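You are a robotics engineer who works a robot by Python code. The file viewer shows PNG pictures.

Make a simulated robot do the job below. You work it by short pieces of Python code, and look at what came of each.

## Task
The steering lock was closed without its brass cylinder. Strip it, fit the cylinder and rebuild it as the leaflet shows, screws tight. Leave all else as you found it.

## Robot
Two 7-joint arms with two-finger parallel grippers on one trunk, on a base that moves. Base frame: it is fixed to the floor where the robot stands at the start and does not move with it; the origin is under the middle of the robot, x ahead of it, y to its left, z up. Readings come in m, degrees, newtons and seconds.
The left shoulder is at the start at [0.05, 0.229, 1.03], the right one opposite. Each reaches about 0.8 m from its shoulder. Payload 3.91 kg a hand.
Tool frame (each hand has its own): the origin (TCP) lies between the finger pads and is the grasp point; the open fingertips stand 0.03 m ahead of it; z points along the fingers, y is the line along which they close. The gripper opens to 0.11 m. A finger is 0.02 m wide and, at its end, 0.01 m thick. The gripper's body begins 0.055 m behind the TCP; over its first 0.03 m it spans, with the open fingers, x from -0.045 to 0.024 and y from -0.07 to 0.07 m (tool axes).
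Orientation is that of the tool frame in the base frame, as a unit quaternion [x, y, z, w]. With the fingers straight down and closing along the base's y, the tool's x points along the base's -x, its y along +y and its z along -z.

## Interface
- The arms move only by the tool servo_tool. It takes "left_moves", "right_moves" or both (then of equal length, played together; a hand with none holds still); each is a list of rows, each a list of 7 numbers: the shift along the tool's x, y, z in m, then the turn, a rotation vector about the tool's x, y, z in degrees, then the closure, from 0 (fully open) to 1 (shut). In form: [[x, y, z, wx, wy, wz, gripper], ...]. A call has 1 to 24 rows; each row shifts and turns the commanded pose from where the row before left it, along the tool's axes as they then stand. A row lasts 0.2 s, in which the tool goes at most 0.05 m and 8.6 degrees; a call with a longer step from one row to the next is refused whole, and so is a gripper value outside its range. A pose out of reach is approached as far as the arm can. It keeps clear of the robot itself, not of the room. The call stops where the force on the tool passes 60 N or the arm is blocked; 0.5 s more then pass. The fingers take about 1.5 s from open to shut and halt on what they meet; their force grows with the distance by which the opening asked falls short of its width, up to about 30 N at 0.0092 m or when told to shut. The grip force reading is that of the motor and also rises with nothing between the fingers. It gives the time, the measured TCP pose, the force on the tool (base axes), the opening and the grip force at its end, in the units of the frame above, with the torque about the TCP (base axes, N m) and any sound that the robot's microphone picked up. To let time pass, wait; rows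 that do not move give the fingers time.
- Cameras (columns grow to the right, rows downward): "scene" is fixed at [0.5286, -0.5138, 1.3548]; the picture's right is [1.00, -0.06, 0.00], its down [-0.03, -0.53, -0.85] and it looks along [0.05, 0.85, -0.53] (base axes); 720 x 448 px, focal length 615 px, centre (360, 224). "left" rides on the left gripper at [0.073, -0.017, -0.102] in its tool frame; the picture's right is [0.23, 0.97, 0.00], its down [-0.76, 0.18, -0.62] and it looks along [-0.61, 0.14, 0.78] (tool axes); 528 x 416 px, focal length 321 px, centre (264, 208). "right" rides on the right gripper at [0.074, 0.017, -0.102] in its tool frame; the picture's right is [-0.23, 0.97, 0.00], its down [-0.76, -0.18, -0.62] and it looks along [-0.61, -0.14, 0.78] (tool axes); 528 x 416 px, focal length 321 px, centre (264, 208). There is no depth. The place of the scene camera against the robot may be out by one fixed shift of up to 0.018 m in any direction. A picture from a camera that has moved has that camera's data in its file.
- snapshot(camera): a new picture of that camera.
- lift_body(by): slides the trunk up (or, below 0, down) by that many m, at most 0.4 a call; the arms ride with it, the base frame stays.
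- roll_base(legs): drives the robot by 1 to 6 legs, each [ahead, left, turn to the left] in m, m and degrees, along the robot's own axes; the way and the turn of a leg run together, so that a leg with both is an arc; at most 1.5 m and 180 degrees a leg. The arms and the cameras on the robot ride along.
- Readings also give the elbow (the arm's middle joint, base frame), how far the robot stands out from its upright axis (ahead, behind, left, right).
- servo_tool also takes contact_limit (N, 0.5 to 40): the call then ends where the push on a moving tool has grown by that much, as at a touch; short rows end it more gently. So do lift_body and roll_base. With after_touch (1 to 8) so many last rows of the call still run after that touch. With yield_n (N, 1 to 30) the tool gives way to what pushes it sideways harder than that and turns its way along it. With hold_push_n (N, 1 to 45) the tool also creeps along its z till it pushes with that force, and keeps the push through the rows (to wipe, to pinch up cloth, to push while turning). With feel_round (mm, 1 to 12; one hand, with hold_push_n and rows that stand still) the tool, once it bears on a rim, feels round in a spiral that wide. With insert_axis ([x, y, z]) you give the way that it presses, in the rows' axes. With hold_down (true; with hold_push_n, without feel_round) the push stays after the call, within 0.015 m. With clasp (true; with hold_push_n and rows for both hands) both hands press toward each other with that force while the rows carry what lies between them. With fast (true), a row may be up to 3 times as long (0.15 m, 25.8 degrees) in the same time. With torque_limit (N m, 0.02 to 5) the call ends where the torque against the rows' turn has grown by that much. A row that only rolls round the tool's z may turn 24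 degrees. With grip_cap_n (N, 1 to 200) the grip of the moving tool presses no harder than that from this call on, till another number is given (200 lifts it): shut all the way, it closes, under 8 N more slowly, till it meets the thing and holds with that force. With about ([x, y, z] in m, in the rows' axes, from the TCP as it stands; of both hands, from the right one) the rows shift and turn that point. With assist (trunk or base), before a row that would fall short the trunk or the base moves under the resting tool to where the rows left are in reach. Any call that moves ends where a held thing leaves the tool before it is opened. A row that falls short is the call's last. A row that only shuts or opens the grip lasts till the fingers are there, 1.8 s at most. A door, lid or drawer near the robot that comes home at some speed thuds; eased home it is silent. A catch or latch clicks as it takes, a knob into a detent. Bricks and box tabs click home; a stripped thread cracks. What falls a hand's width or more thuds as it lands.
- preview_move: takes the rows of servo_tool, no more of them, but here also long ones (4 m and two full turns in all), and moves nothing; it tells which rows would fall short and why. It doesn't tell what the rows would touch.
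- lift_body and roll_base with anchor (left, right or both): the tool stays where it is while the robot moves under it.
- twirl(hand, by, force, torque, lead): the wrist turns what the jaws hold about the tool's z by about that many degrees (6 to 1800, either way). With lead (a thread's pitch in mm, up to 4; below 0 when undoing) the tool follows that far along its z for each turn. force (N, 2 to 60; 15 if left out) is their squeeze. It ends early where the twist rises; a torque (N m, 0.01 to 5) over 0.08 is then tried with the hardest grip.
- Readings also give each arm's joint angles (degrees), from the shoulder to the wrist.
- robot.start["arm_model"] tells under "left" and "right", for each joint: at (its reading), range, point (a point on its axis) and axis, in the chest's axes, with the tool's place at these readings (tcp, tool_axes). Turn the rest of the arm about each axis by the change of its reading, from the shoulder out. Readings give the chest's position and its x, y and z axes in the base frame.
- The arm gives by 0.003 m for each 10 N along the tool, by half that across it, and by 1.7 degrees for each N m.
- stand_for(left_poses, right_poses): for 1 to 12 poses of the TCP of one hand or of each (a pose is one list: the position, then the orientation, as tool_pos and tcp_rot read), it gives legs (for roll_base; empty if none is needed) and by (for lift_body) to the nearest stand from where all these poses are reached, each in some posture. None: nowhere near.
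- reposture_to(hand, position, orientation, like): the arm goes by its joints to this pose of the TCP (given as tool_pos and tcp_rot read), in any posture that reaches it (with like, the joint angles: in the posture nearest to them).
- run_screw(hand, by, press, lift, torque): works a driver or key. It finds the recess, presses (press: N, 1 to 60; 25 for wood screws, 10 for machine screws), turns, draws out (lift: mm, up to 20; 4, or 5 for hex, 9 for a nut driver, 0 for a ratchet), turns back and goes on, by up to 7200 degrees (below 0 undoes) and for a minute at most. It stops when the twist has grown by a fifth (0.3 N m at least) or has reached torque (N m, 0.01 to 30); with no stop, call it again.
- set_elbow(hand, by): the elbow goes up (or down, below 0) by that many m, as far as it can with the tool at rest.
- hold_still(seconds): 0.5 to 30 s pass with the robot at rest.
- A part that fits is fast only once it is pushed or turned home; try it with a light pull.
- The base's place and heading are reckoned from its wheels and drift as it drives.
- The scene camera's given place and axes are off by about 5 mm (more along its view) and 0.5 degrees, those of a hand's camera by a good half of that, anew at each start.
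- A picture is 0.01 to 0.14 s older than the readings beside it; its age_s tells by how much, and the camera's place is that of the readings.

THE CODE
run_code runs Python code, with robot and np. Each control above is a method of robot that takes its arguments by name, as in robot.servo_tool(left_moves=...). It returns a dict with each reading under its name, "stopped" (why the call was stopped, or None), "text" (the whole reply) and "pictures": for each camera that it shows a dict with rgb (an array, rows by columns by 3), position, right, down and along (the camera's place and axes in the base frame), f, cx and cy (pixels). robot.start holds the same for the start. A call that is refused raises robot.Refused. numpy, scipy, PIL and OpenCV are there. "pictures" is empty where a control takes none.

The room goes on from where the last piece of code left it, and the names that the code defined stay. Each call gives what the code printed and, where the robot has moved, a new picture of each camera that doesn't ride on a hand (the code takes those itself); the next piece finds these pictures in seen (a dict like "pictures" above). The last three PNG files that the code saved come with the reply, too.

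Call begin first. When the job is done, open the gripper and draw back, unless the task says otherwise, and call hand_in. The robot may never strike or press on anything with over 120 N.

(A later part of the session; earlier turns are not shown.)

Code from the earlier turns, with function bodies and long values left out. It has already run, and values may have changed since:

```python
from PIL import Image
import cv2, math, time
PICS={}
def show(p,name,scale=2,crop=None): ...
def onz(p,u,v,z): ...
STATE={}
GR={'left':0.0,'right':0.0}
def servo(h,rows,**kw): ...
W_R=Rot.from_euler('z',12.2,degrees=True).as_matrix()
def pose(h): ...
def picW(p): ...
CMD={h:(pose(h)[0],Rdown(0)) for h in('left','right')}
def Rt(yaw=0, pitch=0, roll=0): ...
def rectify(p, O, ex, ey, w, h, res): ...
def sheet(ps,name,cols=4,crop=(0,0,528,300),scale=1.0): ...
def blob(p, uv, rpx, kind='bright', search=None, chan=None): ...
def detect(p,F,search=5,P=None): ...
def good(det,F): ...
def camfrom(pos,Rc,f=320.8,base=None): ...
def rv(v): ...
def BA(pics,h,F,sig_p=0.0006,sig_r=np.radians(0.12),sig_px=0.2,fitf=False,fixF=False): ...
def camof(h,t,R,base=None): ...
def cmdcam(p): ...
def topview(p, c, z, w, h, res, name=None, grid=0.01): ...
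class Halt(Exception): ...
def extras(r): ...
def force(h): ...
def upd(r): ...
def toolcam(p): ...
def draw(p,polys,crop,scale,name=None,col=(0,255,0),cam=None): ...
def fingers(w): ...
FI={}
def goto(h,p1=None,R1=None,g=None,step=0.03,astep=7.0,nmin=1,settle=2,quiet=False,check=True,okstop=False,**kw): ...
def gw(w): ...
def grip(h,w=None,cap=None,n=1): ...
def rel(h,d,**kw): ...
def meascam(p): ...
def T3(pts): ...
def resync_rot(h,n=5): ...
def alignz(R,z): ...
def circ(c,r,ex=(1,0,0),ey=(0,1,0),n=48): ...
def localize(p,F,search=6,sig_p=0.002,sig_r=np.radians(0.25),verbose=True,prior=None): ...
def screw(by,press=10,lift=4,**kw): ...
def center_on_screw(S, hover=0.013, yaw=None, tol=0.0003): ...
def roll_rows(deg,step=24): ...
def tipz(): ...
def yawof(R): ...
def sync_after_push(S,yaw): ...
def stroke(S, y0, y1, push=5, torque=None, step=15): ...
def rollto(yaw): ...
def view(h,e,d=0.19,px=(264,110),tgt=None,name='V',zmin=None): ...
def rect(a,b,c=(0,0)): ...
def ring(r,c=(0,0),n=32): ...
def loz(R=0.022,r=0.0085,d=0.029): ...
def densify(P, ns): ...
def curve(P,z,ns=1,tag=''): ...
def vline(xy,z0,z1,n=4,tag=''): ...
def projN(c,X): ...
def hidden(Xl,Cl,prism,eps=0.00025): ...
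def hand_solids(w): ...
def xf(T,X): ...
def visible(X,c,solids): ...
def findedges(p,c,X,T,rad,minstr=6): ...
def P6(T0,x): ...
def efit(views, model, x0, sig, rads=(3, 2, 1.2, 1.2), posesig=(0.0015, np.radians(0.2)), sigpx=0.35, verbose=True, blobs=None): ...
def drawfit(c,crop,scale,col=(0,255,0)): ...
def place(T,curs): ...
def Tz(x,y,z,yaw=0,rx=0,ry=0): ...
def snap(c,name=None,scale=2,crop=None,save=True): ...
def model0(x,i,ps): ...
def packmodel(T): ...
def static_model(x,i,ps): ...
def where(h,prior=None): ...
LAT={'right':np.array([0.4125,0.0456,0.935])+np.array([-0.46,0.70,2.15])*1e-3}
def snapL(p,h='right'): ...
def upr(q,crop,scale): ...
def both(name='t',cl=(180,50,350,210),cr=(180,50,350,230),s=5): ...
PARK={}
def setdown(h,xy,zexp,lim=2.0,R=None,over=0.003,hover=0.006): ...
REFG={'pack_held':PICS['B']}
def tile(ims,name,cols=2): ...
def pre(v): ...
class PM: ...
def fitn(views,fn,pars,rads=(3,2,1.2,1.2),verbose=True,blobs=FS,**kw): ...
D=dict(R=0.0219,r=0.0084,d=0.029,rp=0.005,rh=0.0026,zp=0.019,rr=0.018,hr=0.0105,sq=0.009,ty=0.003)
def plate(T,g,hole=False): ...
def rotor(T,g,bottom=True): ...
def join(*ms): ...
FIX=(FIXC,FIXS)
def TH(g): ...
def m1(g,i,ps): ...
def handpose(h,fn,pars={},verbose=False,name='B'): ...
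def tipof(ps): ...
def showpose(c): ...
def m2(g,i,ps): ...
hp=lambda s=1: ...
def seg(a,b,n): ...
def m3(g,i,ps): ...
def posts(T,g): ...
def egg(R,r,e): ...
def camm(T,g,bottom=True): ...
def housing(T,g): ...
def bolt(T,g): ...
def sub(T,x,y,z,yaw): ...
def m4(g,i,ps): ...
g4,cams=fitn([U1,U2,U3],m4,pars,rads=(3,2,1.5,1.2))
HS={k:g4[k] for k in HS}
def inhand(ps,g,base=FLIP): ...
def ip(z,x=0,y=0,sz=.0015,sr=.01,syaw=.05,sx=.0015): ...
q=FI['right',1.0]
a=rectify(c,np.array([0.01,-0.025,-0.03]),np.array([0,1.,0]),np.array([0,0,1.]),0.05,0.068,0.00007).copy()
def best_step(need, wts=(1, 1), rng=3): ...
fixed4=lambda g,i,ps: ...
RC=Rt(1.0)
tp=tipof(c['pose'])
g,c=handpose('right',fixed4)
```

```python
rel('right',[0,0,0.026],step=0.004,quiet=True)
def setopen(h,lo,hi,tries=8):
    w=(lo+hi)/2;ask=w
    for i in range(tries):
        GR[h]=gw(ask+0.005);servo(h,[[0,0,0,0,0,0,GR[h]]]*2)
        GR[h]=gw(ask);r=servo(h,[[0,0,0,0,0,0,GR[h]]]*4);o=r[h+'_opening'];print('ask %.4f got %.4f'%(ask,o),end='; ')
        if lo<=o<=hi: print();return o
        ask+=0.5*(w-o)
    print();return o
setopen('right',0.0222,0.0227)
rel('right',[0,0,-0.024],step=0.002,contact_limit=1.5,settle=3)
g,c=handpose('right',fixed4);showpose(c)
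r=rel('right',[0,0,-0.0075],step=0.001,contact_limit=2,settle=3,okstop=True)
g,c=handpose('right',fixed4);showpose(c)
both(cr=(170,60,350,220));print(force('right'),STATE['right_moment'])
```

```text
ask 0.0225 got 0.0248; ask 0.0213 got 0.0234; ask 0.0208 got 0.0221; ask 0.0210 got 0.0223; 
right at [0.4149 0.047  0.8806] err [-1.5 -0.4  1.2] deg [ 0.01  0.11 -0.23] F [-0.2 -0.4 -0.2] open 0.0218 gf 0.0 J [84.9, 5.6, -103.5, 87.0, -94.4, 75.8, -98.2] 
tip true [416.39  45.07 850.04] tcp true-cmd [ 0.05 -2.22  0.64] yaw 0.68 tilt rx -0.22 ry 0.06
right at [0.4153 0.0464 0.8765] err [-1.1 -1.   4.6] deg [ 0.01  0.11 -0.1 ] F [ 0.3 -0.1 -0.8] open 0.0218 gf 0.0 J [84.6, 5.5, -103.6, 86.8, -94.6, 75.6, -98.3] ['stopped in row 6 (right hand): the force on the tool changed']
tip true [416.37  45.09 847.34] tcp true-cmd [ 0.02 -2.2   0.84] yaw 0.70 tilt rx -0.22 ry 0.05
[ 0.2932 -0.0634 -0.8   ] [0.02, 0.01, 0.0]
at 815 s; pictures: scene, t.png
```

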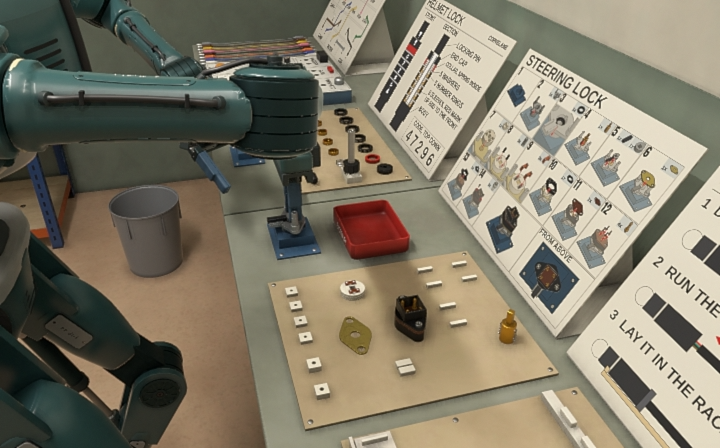

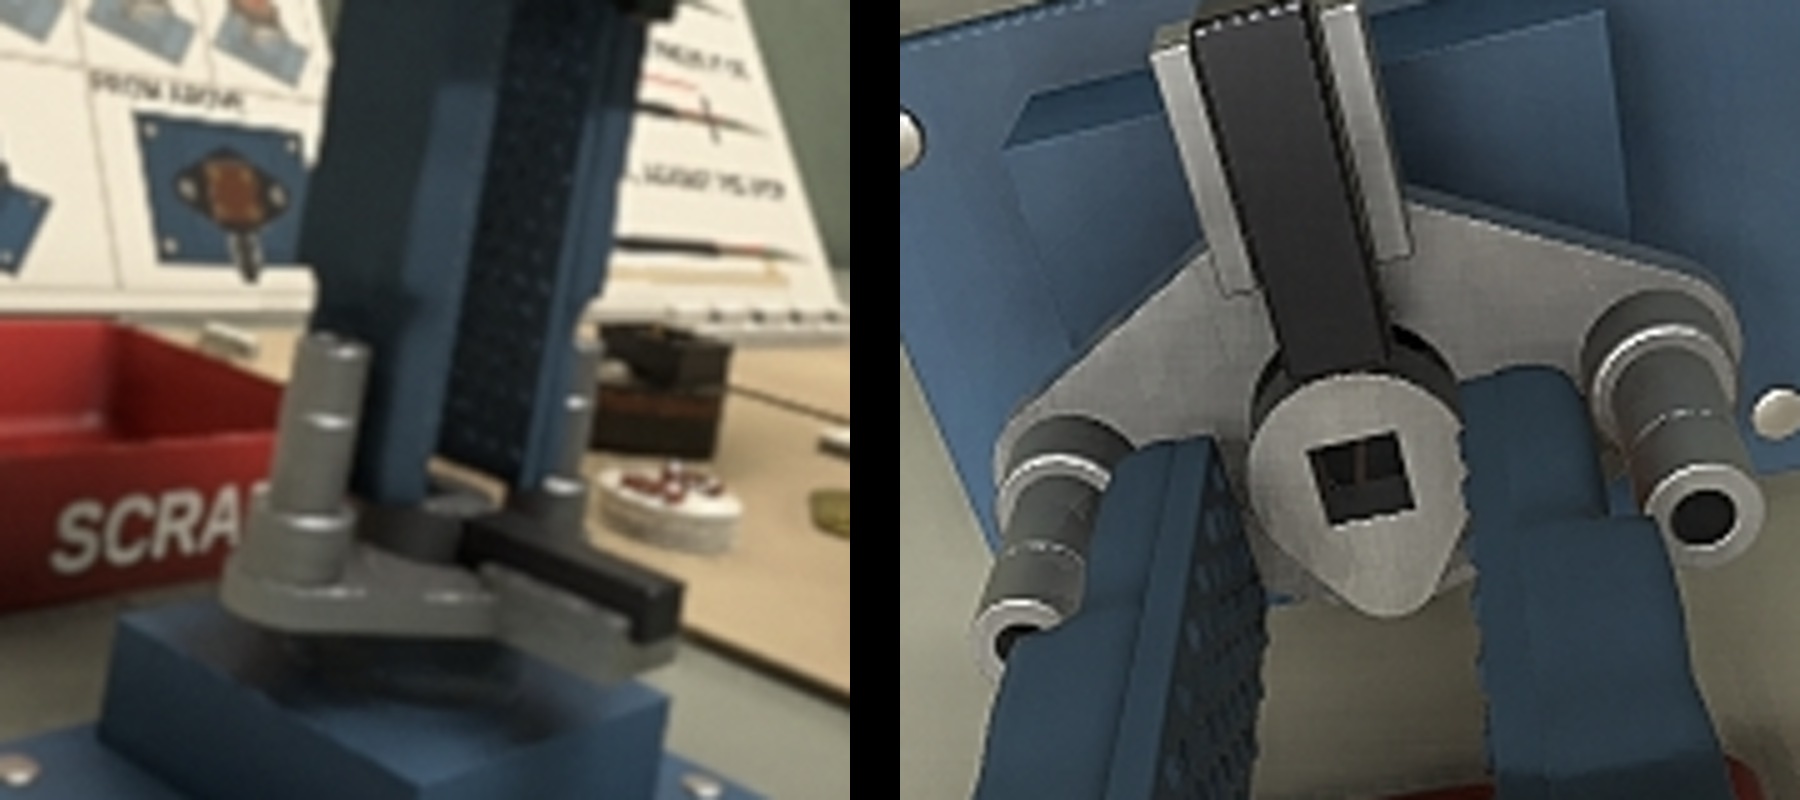

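```python
rel('right',[0,0,0.026],step=0.004,quiet=True)
def setopen(h,lo,hi,tries=8,ask=None):
    w=(lo+hi)/2;ask=ask or w
    for i in range(tries):
        GR[h]=gw(ask+0.005);servo(h,[[0,0,0,0,0,0,GR[h]]]*3)
        GR[h]=gw(ask);r=servo(h,[[0,0,0,0,0,0,GR[h]]]*10);o=r[h+'_opening'];print('ask %.4f got %.4f'%(ask,o),end='; ')
        if lo<=o<=hi: print();return o
        ask+=0.6*(w-o)
    print();return o
setopen('right',0.0224,0.0229,ask=0.0219)
rel('right',[0,0,-0.024],step=0.002,contact_limit=1.5,settle=3)
def probe_phase(h,measure):
    # centre the command in its grid cell along both base axes
    for ax_ in(0,1):
        e=W_R.T@np.eye(3)[ax_];p0=measure();tog=[]
        for sgn in(1,-1):
            k=0;ref=measure() if sgn<0 else p0
            while k<8:
                rel(h,sgn*e*0.0002,quiet=True,settle=2);k+=1
                if abs((measure()-ref)@e)>0.0005: break
            tog.append(CMD[h][0]@e-sgn*0.0001)
        mid=np.mean(tog);print('axis',ax_,'toggle up/down',np.round((np.array(tog)-mid)*1e3,2))
        rel(h,e*(mid-0.0005-CMD[h][0]@e),quiet=True,settle=2)
rel('right',[0,0,0.003],quiet=True)
def tipmeas(): return tipof(handpose('right',fixed4)[1]['pose'])
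probe_phase('right',tipmeas)
for it in range(3):
    g,c=handpose('right',fixed4);showpose(c)
    need=np.array([0.4148,0.04573,0])-tipof(c['pose']);s=best_step(need,(0.05,1))
    if np.abs(s).max()<1e-6 or abs(need[1])<0.00012: break
    rel('right',s,quiet=True,settle=3)
print(STATE['right_opening'])
```

```text
ask 0.0219 got 0.0238; ask 0.0212 got 0.0222; ask 0.0215 got 0.0232; ask 0.0211 got 0.0221; ask 0.0215 got 0.0220; ask 0.0219 got 0.0221; ask 0.0222 got 0.0223; ask 0.0224 got 0.0243; 
right at [0.4149 0.0466 0.8783] err [-1.5 -0.8 -0.2] deg [ 0.01  0.11 -0.23] F [-0.1 -0.  -0.3] open 0.0227 gf 0.0 J [84.7, 5.6, -103.4, 87.0, -94.6, 75.8, -98.2] 
axis 0 toggle up/down [ 0.1 -0.1]
axis 1 toggle up/down [ 0.2 -0.2]
tip true [416.18  45.2  852.4 ] tcp true-cmd [ 0.02 -1.73  0.9 ] yaw 0.67 tilt rx -0.21 ry 0.06
tip true [414.21  45.73 852.35] tcp true-cmd [ 0.01 -1.62  0.85] yaw 0.68 tilt rx -0.23 ry 0.06
0.0227
at 859 s; pictures: scene
```

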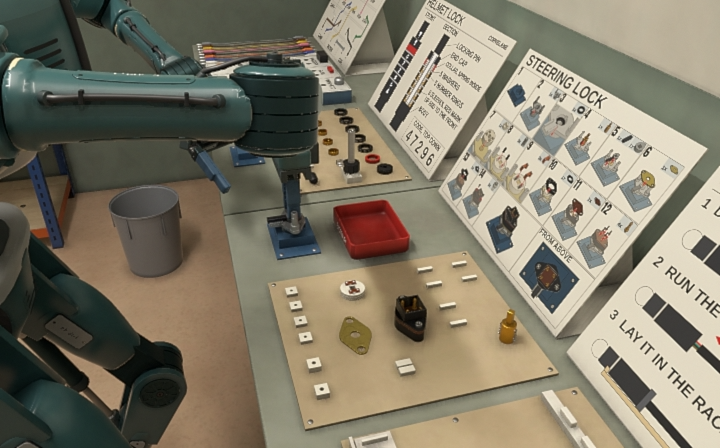

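```python
LAT['right']=CMD['right'][0].copy()
r=rel('right',[0,0,-0.0105],step=0.001,contact_limit=2,settle=3,okstop=True)
g,c=handpose('right',fixed4);showpose(c)
both(cr=(170,60,350,220));print(force('right'),STATE['right_moment'])
```

```text
right at [0.4127 0.0471 0.8707] err [-1.6 -0.4 -0.3] deg [ 0.01  0.11 -0.23] F [-0.  -0.  -0.1] open 0.0227 gf 0.1 J [84.0, 5.4, -104.0, 86.7, -95.3, 75.2, -98.0] 
tip true [414.59  45.57 841.34] tcp true-cmd [ 0.39 -1.79  0.34] yaw 0.70 tilt rx -0.19 ry 0.05
[-0.0475 -0.0306 -0.08  ] [0.0, 0.04, -0.01]
at 862 s; pictures: scene, t.png
```

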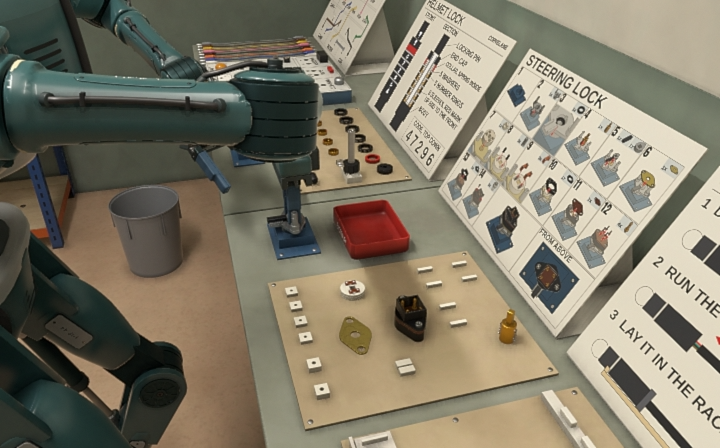

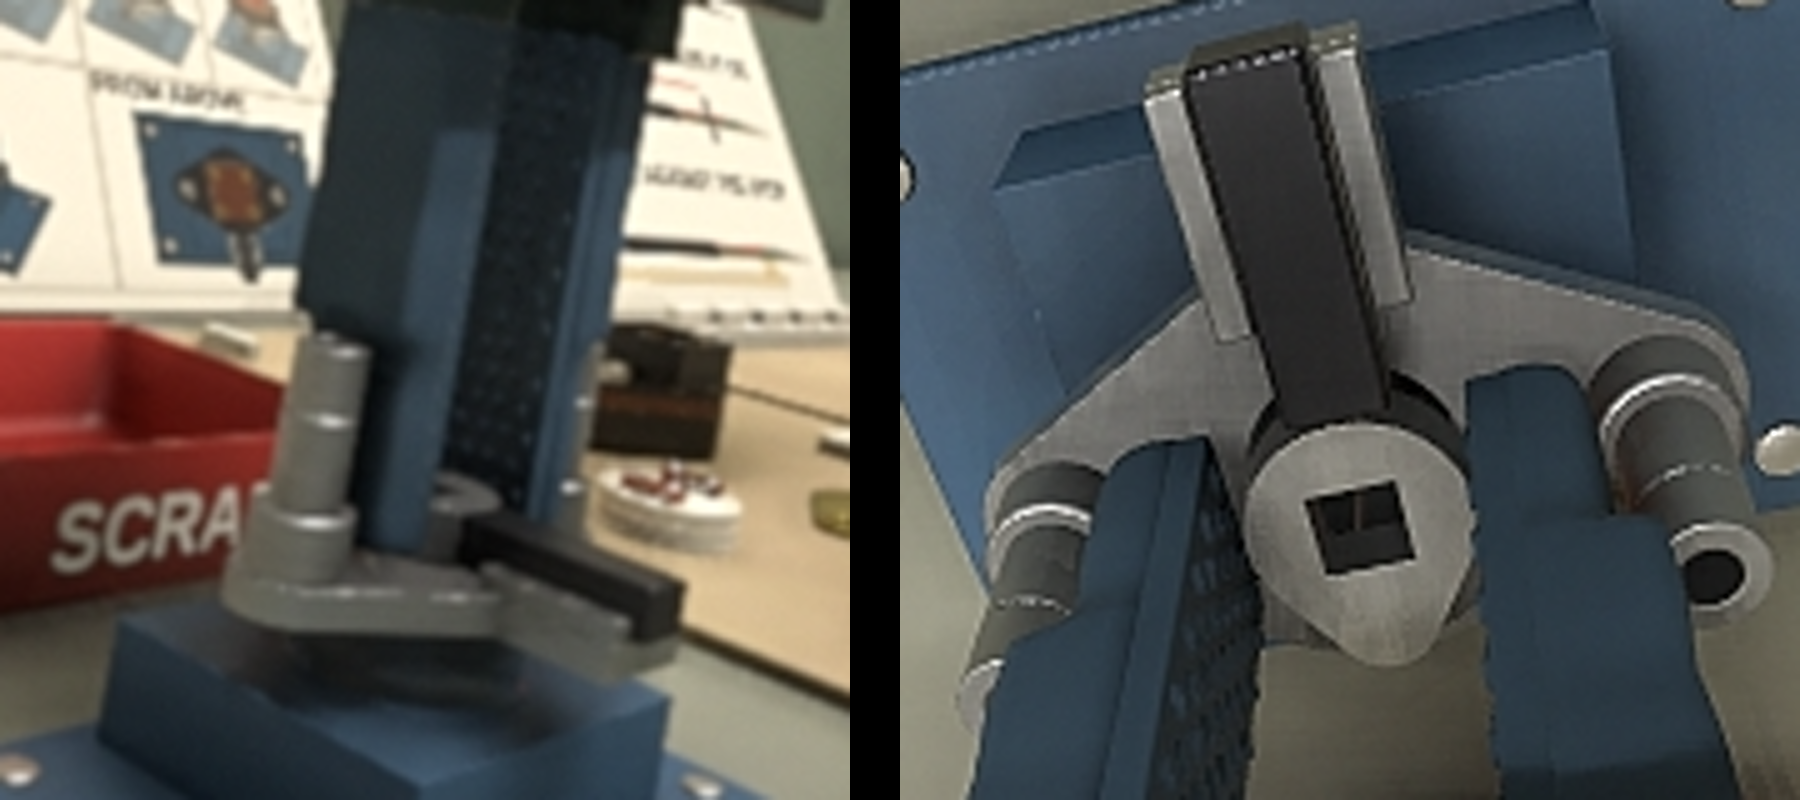

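```python
PCAM=CMD['right'][0].copy()
grip('right',None,cap=10,n=3)
if not 0.020<STATE['right_opening']<0.0226: raise Halt('grip')
rel('right',[0.001,0,0.003],step=0.001,quiet=True)
rel('right',[0,0,0.037],step=0.003,contact_limit=3,settle=3)
REFG['cam_up']=both('t0',cl=(180,60,350,230),cr=(170,30,350,200))[1]
rel('right',[0,0,0.01],quiet=True)
PARK['cam']=setdown('right',(0.545,-0.118),0.803+0.0337)
REFG['cam_held']=snap('right','B',save=False)
grip('right',0.028);grip('right',0.034)
REFG['cam_open']=snap('right','B',save=False)
rel('right',[0,0,0.03],step=0.008,quiet=True)
REFG['cam_hover']=snap('right','B',save=False)
show(REFG['cam_hover'],'t1')
```

```text
right grip: open 0.0215 gf 8.7 F [-0.3  0.   0.2] M [0.0, 0.0, 0.05] pos [0.4127 0.0471 0.8708] 
right at [0.4146 0.0472 0.9115] err [-0.6 -0.2  0.5] deg [ 0.01  0.11 -0.23] F [ 0.1 -0.1 -0.3] open 0.0215 gf 8.4 J [87.7, 6.3, -101.0, 89.0, -92.1, 78.6, -97.6] 
right at [ 0.5439 -0.1201  0.8373] err [-1.3 -2.1  3.6] deg [ 0.01  0.11 -0.1 ] F [-0.  -0.5  0.1] open 0.0215 gf 8.2 J [79.9, 20.9, -102.1, 68.1, -93.1, 72.0, -132.1] ['stopped in row 9 (right hand): the force on the tool changed']
right grip: open 0.0281 gf 0.1 F [-0.  -0.2  0.2] M [0.03, 0.04, 0.02] pos [ 0.5439 -0.1202  0.8373] 
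right grip: open 0.0341 gf 0.0 F [ 0.1 -0.1  0.2] M [0.01, -0.05, -0.03] pos [ 0.5439 -0.1201  0.8373]
at 880 s; pictures: scene, t0.png, t1.png
```

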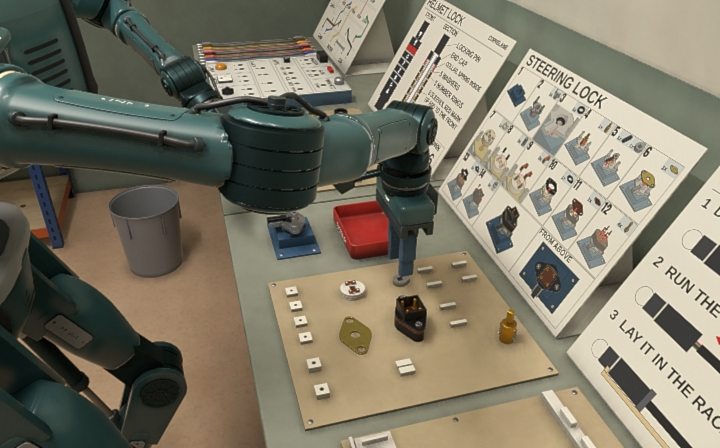

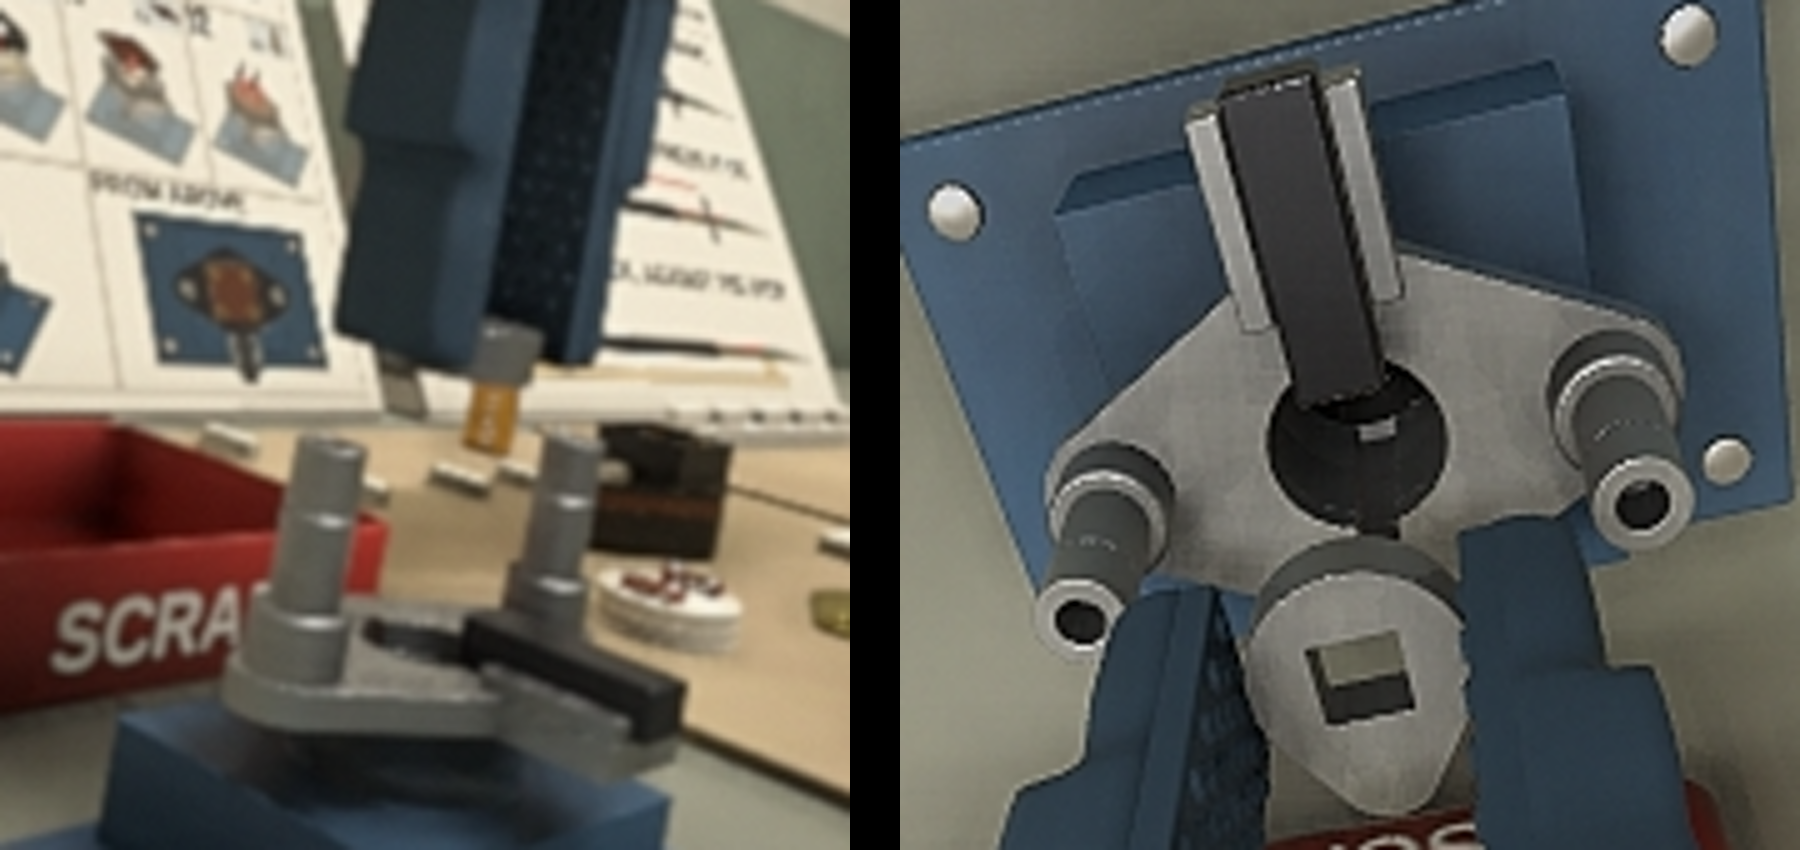

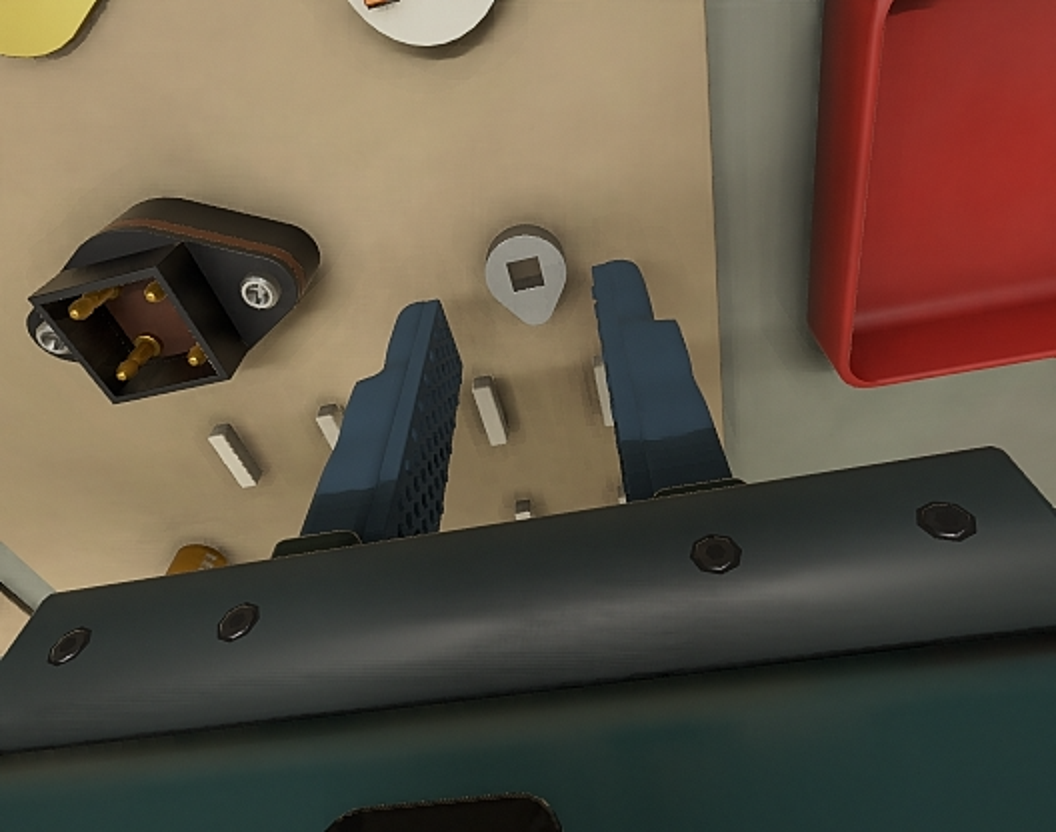

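```python
goto('right',[0.53,-0.10,0.92],quiet=True)
goto('right',[0.43,0.0,0.925],Rt(-90),g=gw(0.07),quiet=True)
BC=np.array([0.4122,0.0458,0.8377])
B1=pre(view('right',(-90,-23,0),0.178,(264,105),tgt=BC));print(CMD['right'][0])
B2=pre(view('right',(-90,-14,0),0.178,(264,105),tgt=BC));print(CMD['right'][0])
def gam(a,g=0.5): return (255*(a/255.)**g).astype(np.uint8)
tile([gam(draw(B1,[],(224,65,304,145),11)),gam(draw(B2,[],(224,65,304,145),11))],'t')
```

```text
[0.4109 0.0102 0.8915]
[0.4109 0.0191 0.8965]
at 888 s; pictures: scene, t.png
```

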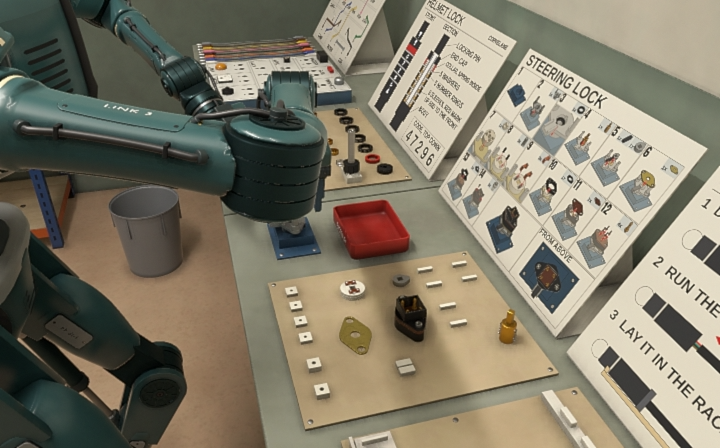

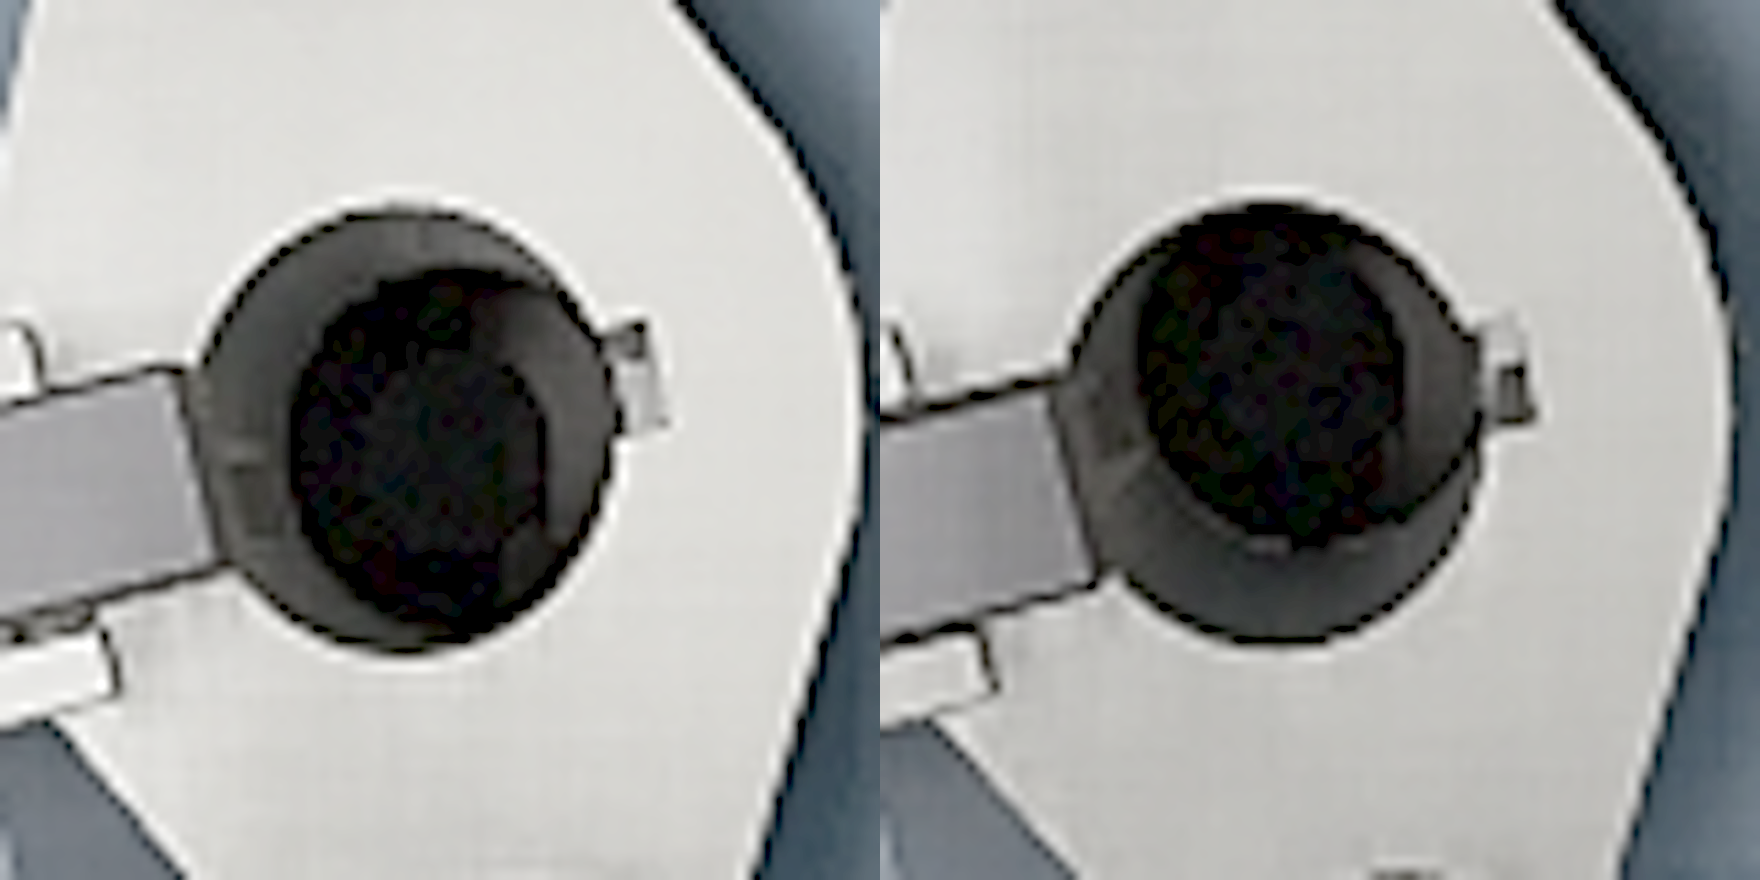

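```python
D.update(rb=0.0107,gw=0.005,ge=0.013)
def bore(T,g):
    g={**D,**g};z=g['zf'];a=np.arcsin(g['gw']/2/g['rb'])+0.08;c=[]
    for t0_ in(0,np.pi):
        t=np.linspace(t0_+a,t0_+np.pi-a,20);c.append((np.c_[g['rb']*np.cos(t),g['rb']*np.sin(t),np.full(20,z)],np.c_[-np.sin(t),np.cos(t),np.zeros(20)],''))
    for s in(-1,1):
        w=g['gw']/2;c+=[seg([s*g['ge'],-w,z],[s*g['ge'],w,z],3),seg([s*(g['rb']+.0002),w,z],[s*g['ge'],w,z],2),seg([s*(g['rb']+.0002),-w,z],[s*g['ge'],-w,z],2)]
    return place(T,c),[]
def m5(g,i,ps):
    T=TH(g);return join(FIX,housing(T,g),bolt(T,g),bore(T,g))
goto('right',snapL([0.4165,0.0472,0.905]),Rt(1),g=1.0,quiet=True,settle=8)
g,c=handpose('right',m5,dict(**hp(),bx=(-.0396,.002),by=(0,.0005)),verbose=True);showpose(c)
rel('right',[0,0,-0.0335],step=0.003,contact_limit=2,settle=3)
g_,c=handpose('right',lambda g_,i,ps:m5(g,i,ps));showpose(c)
need=(g['hx']-0.0139+0.010)-tipof(c['pose'])[0];print('move',need)
rel('right',[need,0,0],step=0.001,contact_limit=3,settle=3)
both('t0',cr=(170,30,350,200))
rel('right',[0.003,0,0],step=0.002,quiet=True)
rel('right',[0,0,0.034],step=0.005,quiet=True)
goto('right',snapL([0.4165,0.0472,0.905]),g=gw(0.07),quiet=True,settle=6)
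B3=pre(snap('right','B',save=False))
g5,cams=fitn([B3],m5,dict(**hp(),bx=(-.0452,.002),by=(0,.0005),rb=(.0107,.0005),gw=(.005,.0005),ge=(.013,.001)))
tile([drawfit(cams[0],(170,20,350,200),6)],'t1',1)
```

```text
view 0 right n 263 dpose [-0.04  0.21 -0.29] [-0.15 -0.08 -0.04]
 med |r| px 0.17
hx 412.09(0.11); hy 45.78(0.09); hz 848.89(0.13); hyaw 0.58(0.07)deg; hrx 0.00(0.11)deg; hry 0.15(0.14)deg; bx -39.80(0.06); by -0.09(0.05)
tip true [415.8   44.54 875.9 ] tcp true-cmd [-0.41 -2.32  0.4 ] yaw 0.44 tilt rx -0.33 ry -0.05
right at [0.4148 0.0457 0.872 ] err [-1.4 -1.4  0. ] deg [-0.11  0.01 -0.57] F [-0.4  0.  -0.1] open 0.0 gf 14.5 J [82.7, 5.7, -102.2, 86.6, -96.7, 76.9, -98.1] 
tip true [415.82  44.52 842.39] tcp true-cmd [-0.38 -2.35  0.39] yaw 0.39 tilt rx -0.33 ry -0.02
move -0.007633160517694582
right at [0.4062 0.0453 0.8724] err [-2.3 -1.8  0.4] deg [-0.11  0.01 -0.57] F [ 0.2 -0.2  0.2] open 0.0 gf 15.4 J [82.7, 6.0, -102.4, 88.4, -97.1, 76.9, -96.5] 
 view 0 right n 285 dpose [ 0.2   0.17 -0.42] [-0.14  0.04 -0.05]
 med |r| px 0.12
hx 412.16(0.12); hy 45.75(0.09); hz 848.97(0.14); hyaw 0.59(0.07)deg; hrx -0.08(0.11)deg; hry 0.01(0.14)deg; bx -45.92(0.06); by -0.10(0.06); rb 10.29(0.03); gw 4.94(0.14); ge 12.43(0.13)
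at 902 s; pictures: scene, t0.png, t1.png
```

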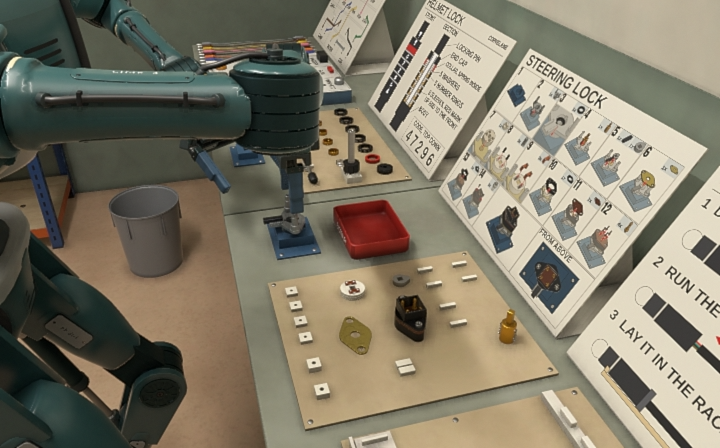

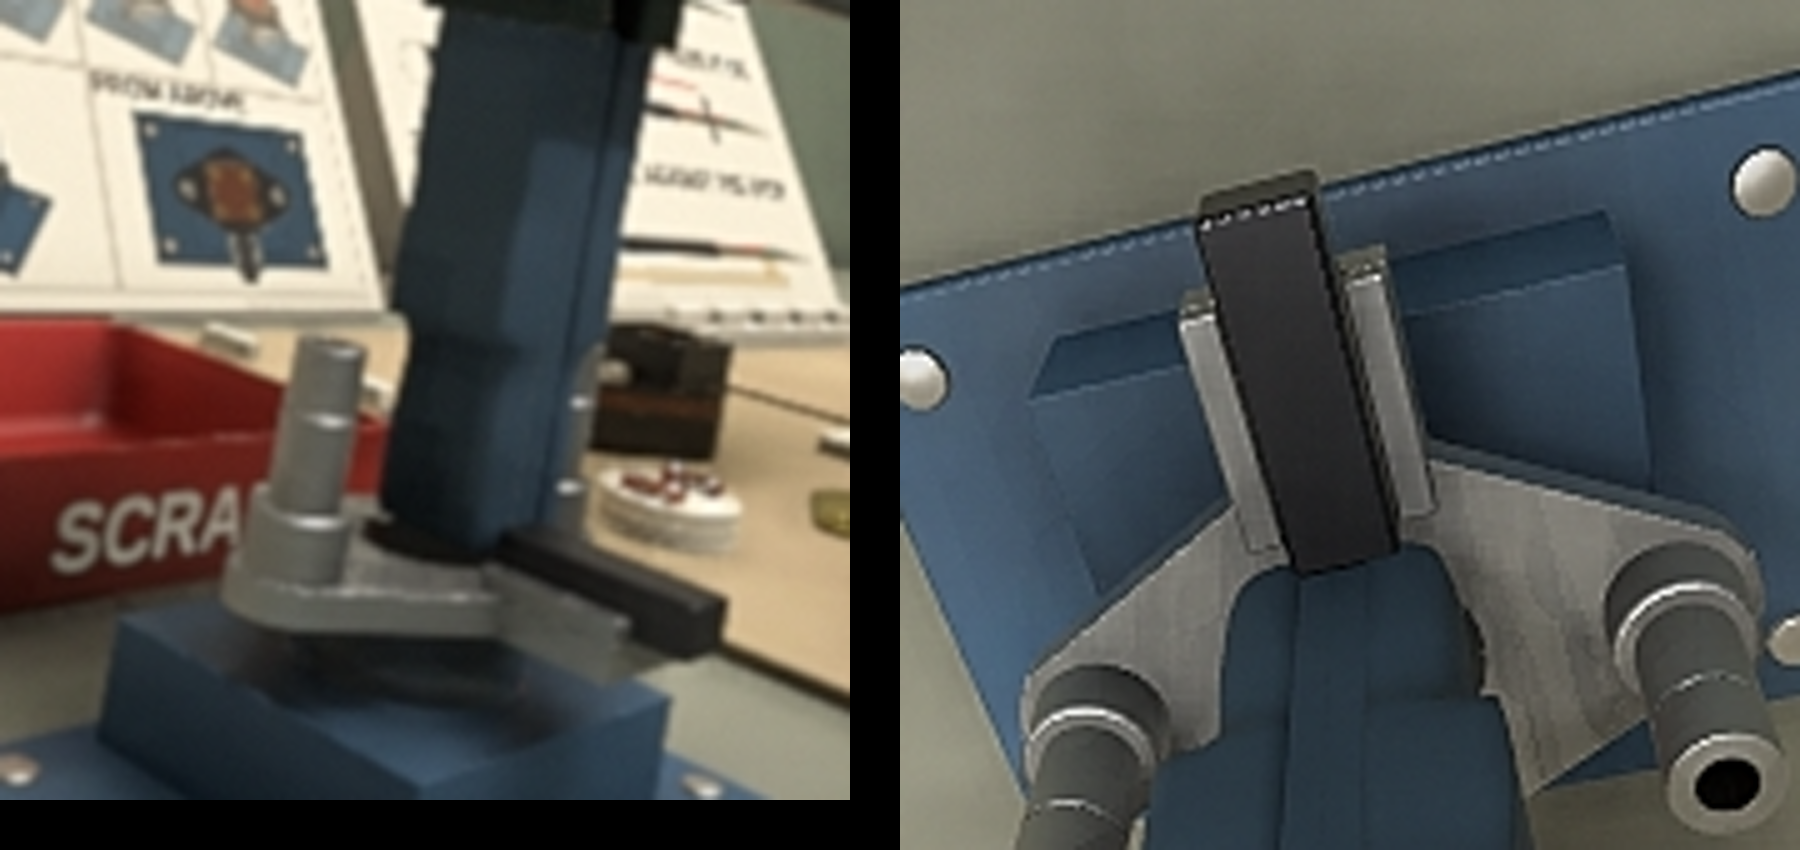

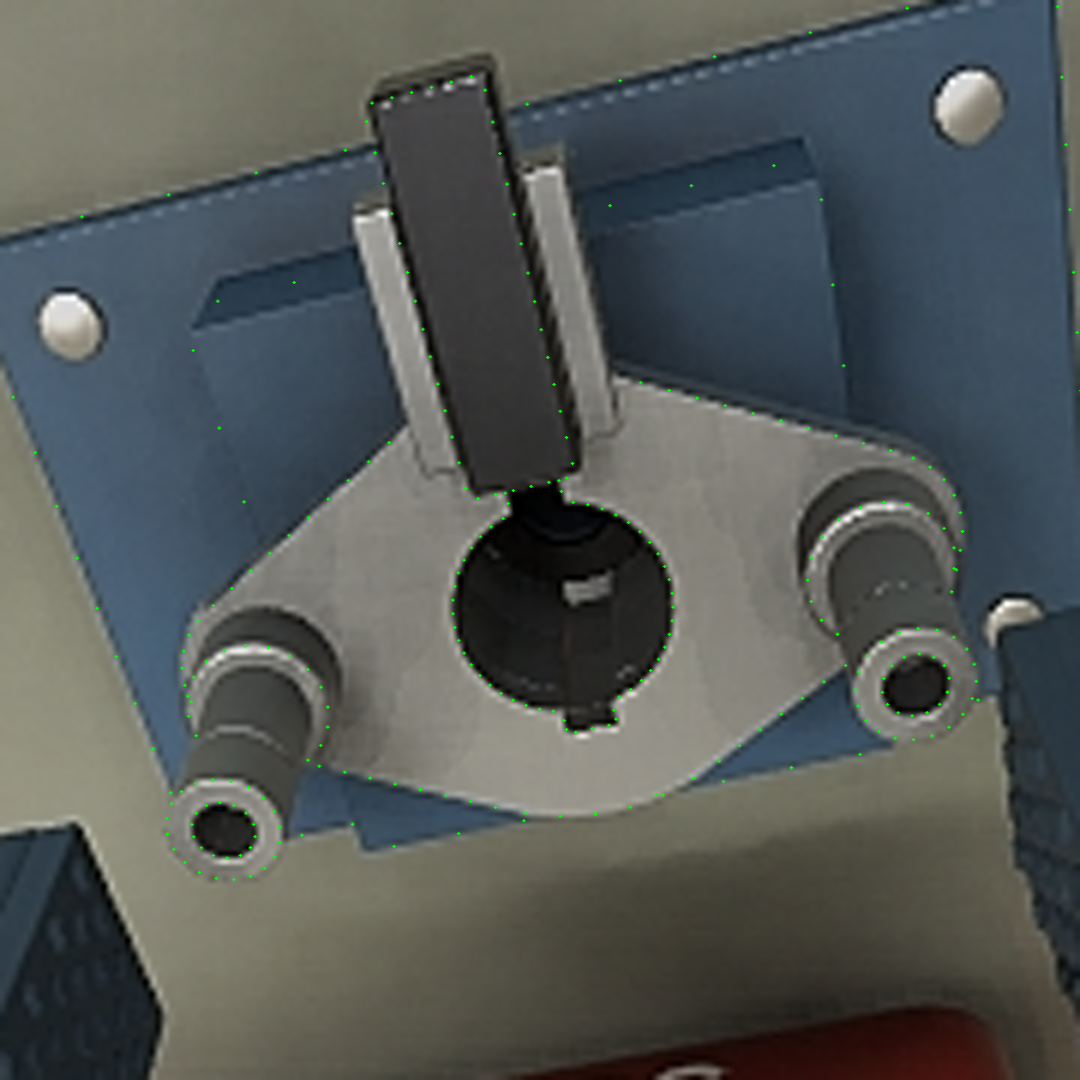

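```python
for k in('rb','gw','ge'): D[k]=g5[k]
HS={k:g5[k] for k in HS}
C0=cmdcam(PICS['C0']);CY=onz(C0,569/2,376/2,0.855);print(CY,onz(C0,566/2,341/2,0.832))
goto('right',[0.48,-0.10,0.95],Rt(0),quiet=True)
CV=[]
for e,dd in(((0,12,0),0.185),((0,40,0),0.18),((-45,30,0),0.18),((45,30,0),0.18),((-90,15,-20),0.18)):
    try:
        if CV: goto('right',CMD['right'][0]+[-0.01,0,0.025],quiet=True)
        CV.append(view('right',e,dd,(264,120),tgt=np.array([CY[0],CY[1],0.83]),zmin=0.885));print(e,CMD['right'][0],STATE['right_joint angles'])
    except Halt as ex: print(e,'skip',str(ex)[:120])
tile([draw(v,[],(224,65,304,175),7) for v in CV],'t',3)
```

```text
[ 0.6419 -0.2754  0.855 ] [ 0.6432 -0.2756  0.832 ]
right at [ 0.4783 -0.1037  0.9507] err [-1.7 -3.7  0.7] deg [ 0.11 -0.01 -0.61] F [-0.1 -0.6  0.1] open 0.0707 gf 0.0 J [90.5, 29.2, -97.2, 93.4, -90.0, 82.8, -115.4] 
right at [ 0.6252 -0.2767  0.8971] err [-4.9 -2.2  1.1] deg [-0.09 -0.11 -0.43] F [ 0.5 -0.4  0. ] open 0.0707 gf 0.1 J [83.4, 34.7, -96.8, 61.0, -95.8, 67.6, -151.3] 
(0, 12, 0) [ 0.63   -0.2745  0.896 ] [83.4, 34.7, -96.8, 61.0, -95.8, 67.6, -151.3]
right at [ 0.6143 -0.2778  0.9222] err [-5.8 -3.3  1.2] deg [-0.08 -0.11 -0.55] F [-0.4  0.1  0.5] open 0.0707 gf 0.0 J [85.9, 37.5, -96.4, 66.4, -95.9, 70.2, -149.0] 
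right at [ 0.6007 -0.2774  0.8857] err [-4.1 -2.5  0.7] deg [ 0.16  0.02 -0.54] F [ 0.1  0.1 -0.4] open 0.0707 gf 0.1 J [79.7, 50.8, -100.3, 91.9, -134.4, 47.1, -116.9] 
(0, 40, 0) [ 0.6048 -0.275   0.885 ] [79.7, 50.8, -100.3, 91.9, -134.4, 47.1, -116.9]
right at [ 0.5909 -0.2771  0.9118] err [-4.  -2.2  1.8] deg [ 0.16  0.02 -0.54] F [-0.7  0.1  0.4] open 0.0707 gf 0.1 J [82.1, 53.2, -99.4, 96.3, -132.6, 50.3, -117.7] 
right at [ 0.618  -0.2579  0.8867] err [-4.7 -2.4  0.6] deg [ 0.25 -0.28 -0.44] F [-0.  -0.1 -0.1] open 0.0707 gf 0.0 J [79.5, 31.2, -94.3, 72.2, -126.4, 78.2, -86.1] 
(-45, 30, 0) [ 0.6226 -0.2555  0.8861] [79.5, 31.2, -94.3, 72.2, -126.4, 78.2, -86.1]
right at [ 0.608  -0.258   0.9104] err [-4.6 -2.5 -0.7] deg [ 0.32 -0.16 -0.42] F [-0.8 -0.   0.6] open 0.0707 gf 0.1 J [81.7, 33.6, -93.6, 77.2, -125.3, 81.4, -85.3] 
(45, 30, 0) skip right hand would fall short: row 9, 10, 11 (row 9: joint 7 at its end (1 is at the shoulder); short by 0.002 m and 4.0 d
right at [ 0.5986 -0.2576  0.9364] err [-4.  -2.1  0.3] deg [ 0.16 -0.23 -0.47] F [-0.6  0.1  0.4] open 0.0707 gf 0.1 J [84.0, 35.6, -92.8, 81.7, -124.0, 84.7, -84.8] 
(-90, 15, -20) skip right hand would fall short: row 5, 6, 7 (row 5: the arm is stretched; short by 0.008 m and 4.0 degrees; no clear postur
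at 913 s; pictures: scene, t.png
```

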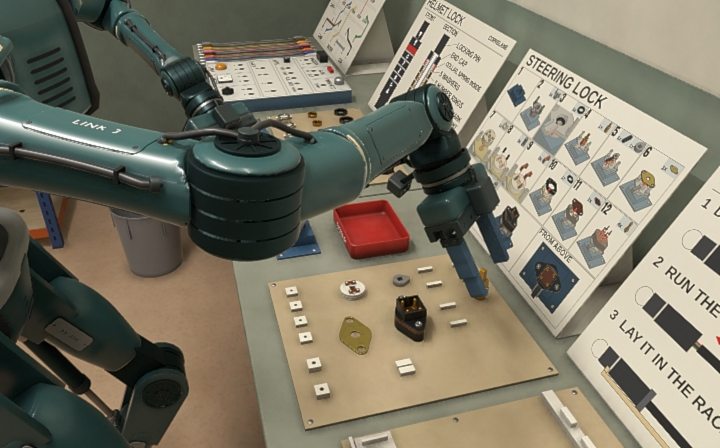

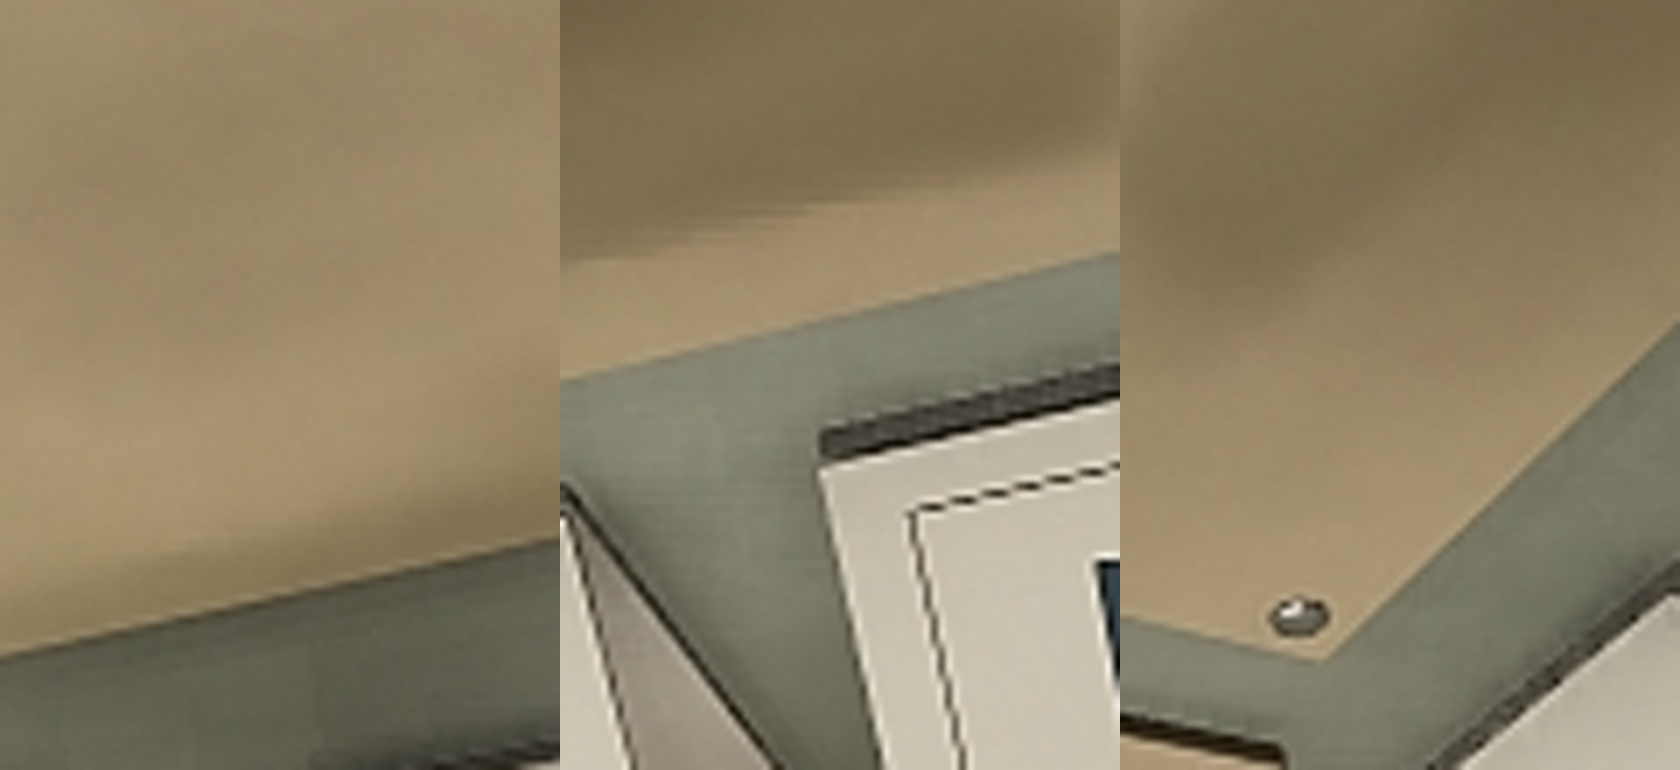

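```python
q=snap('right','B',save=False);s=snap('scene','S',save=False)
tile([v['rgb'] for v in CV]+[q['rgb']],'t',2)
show(s,'t1',5,(400,200,600,380))
print(pose('right'),STATE['right_opening'])
```

```text
(array([ 0.5986, -0.2576,  0.9364]), array([[-0.6053,  0.7129,  0.3541],
       [ 0.6187,  0.7013, -0.3541],
       [-0.5008,  0.0047, -0.8656]])) 0.0707
at 913 s; pictures: t.png, t1.png
```

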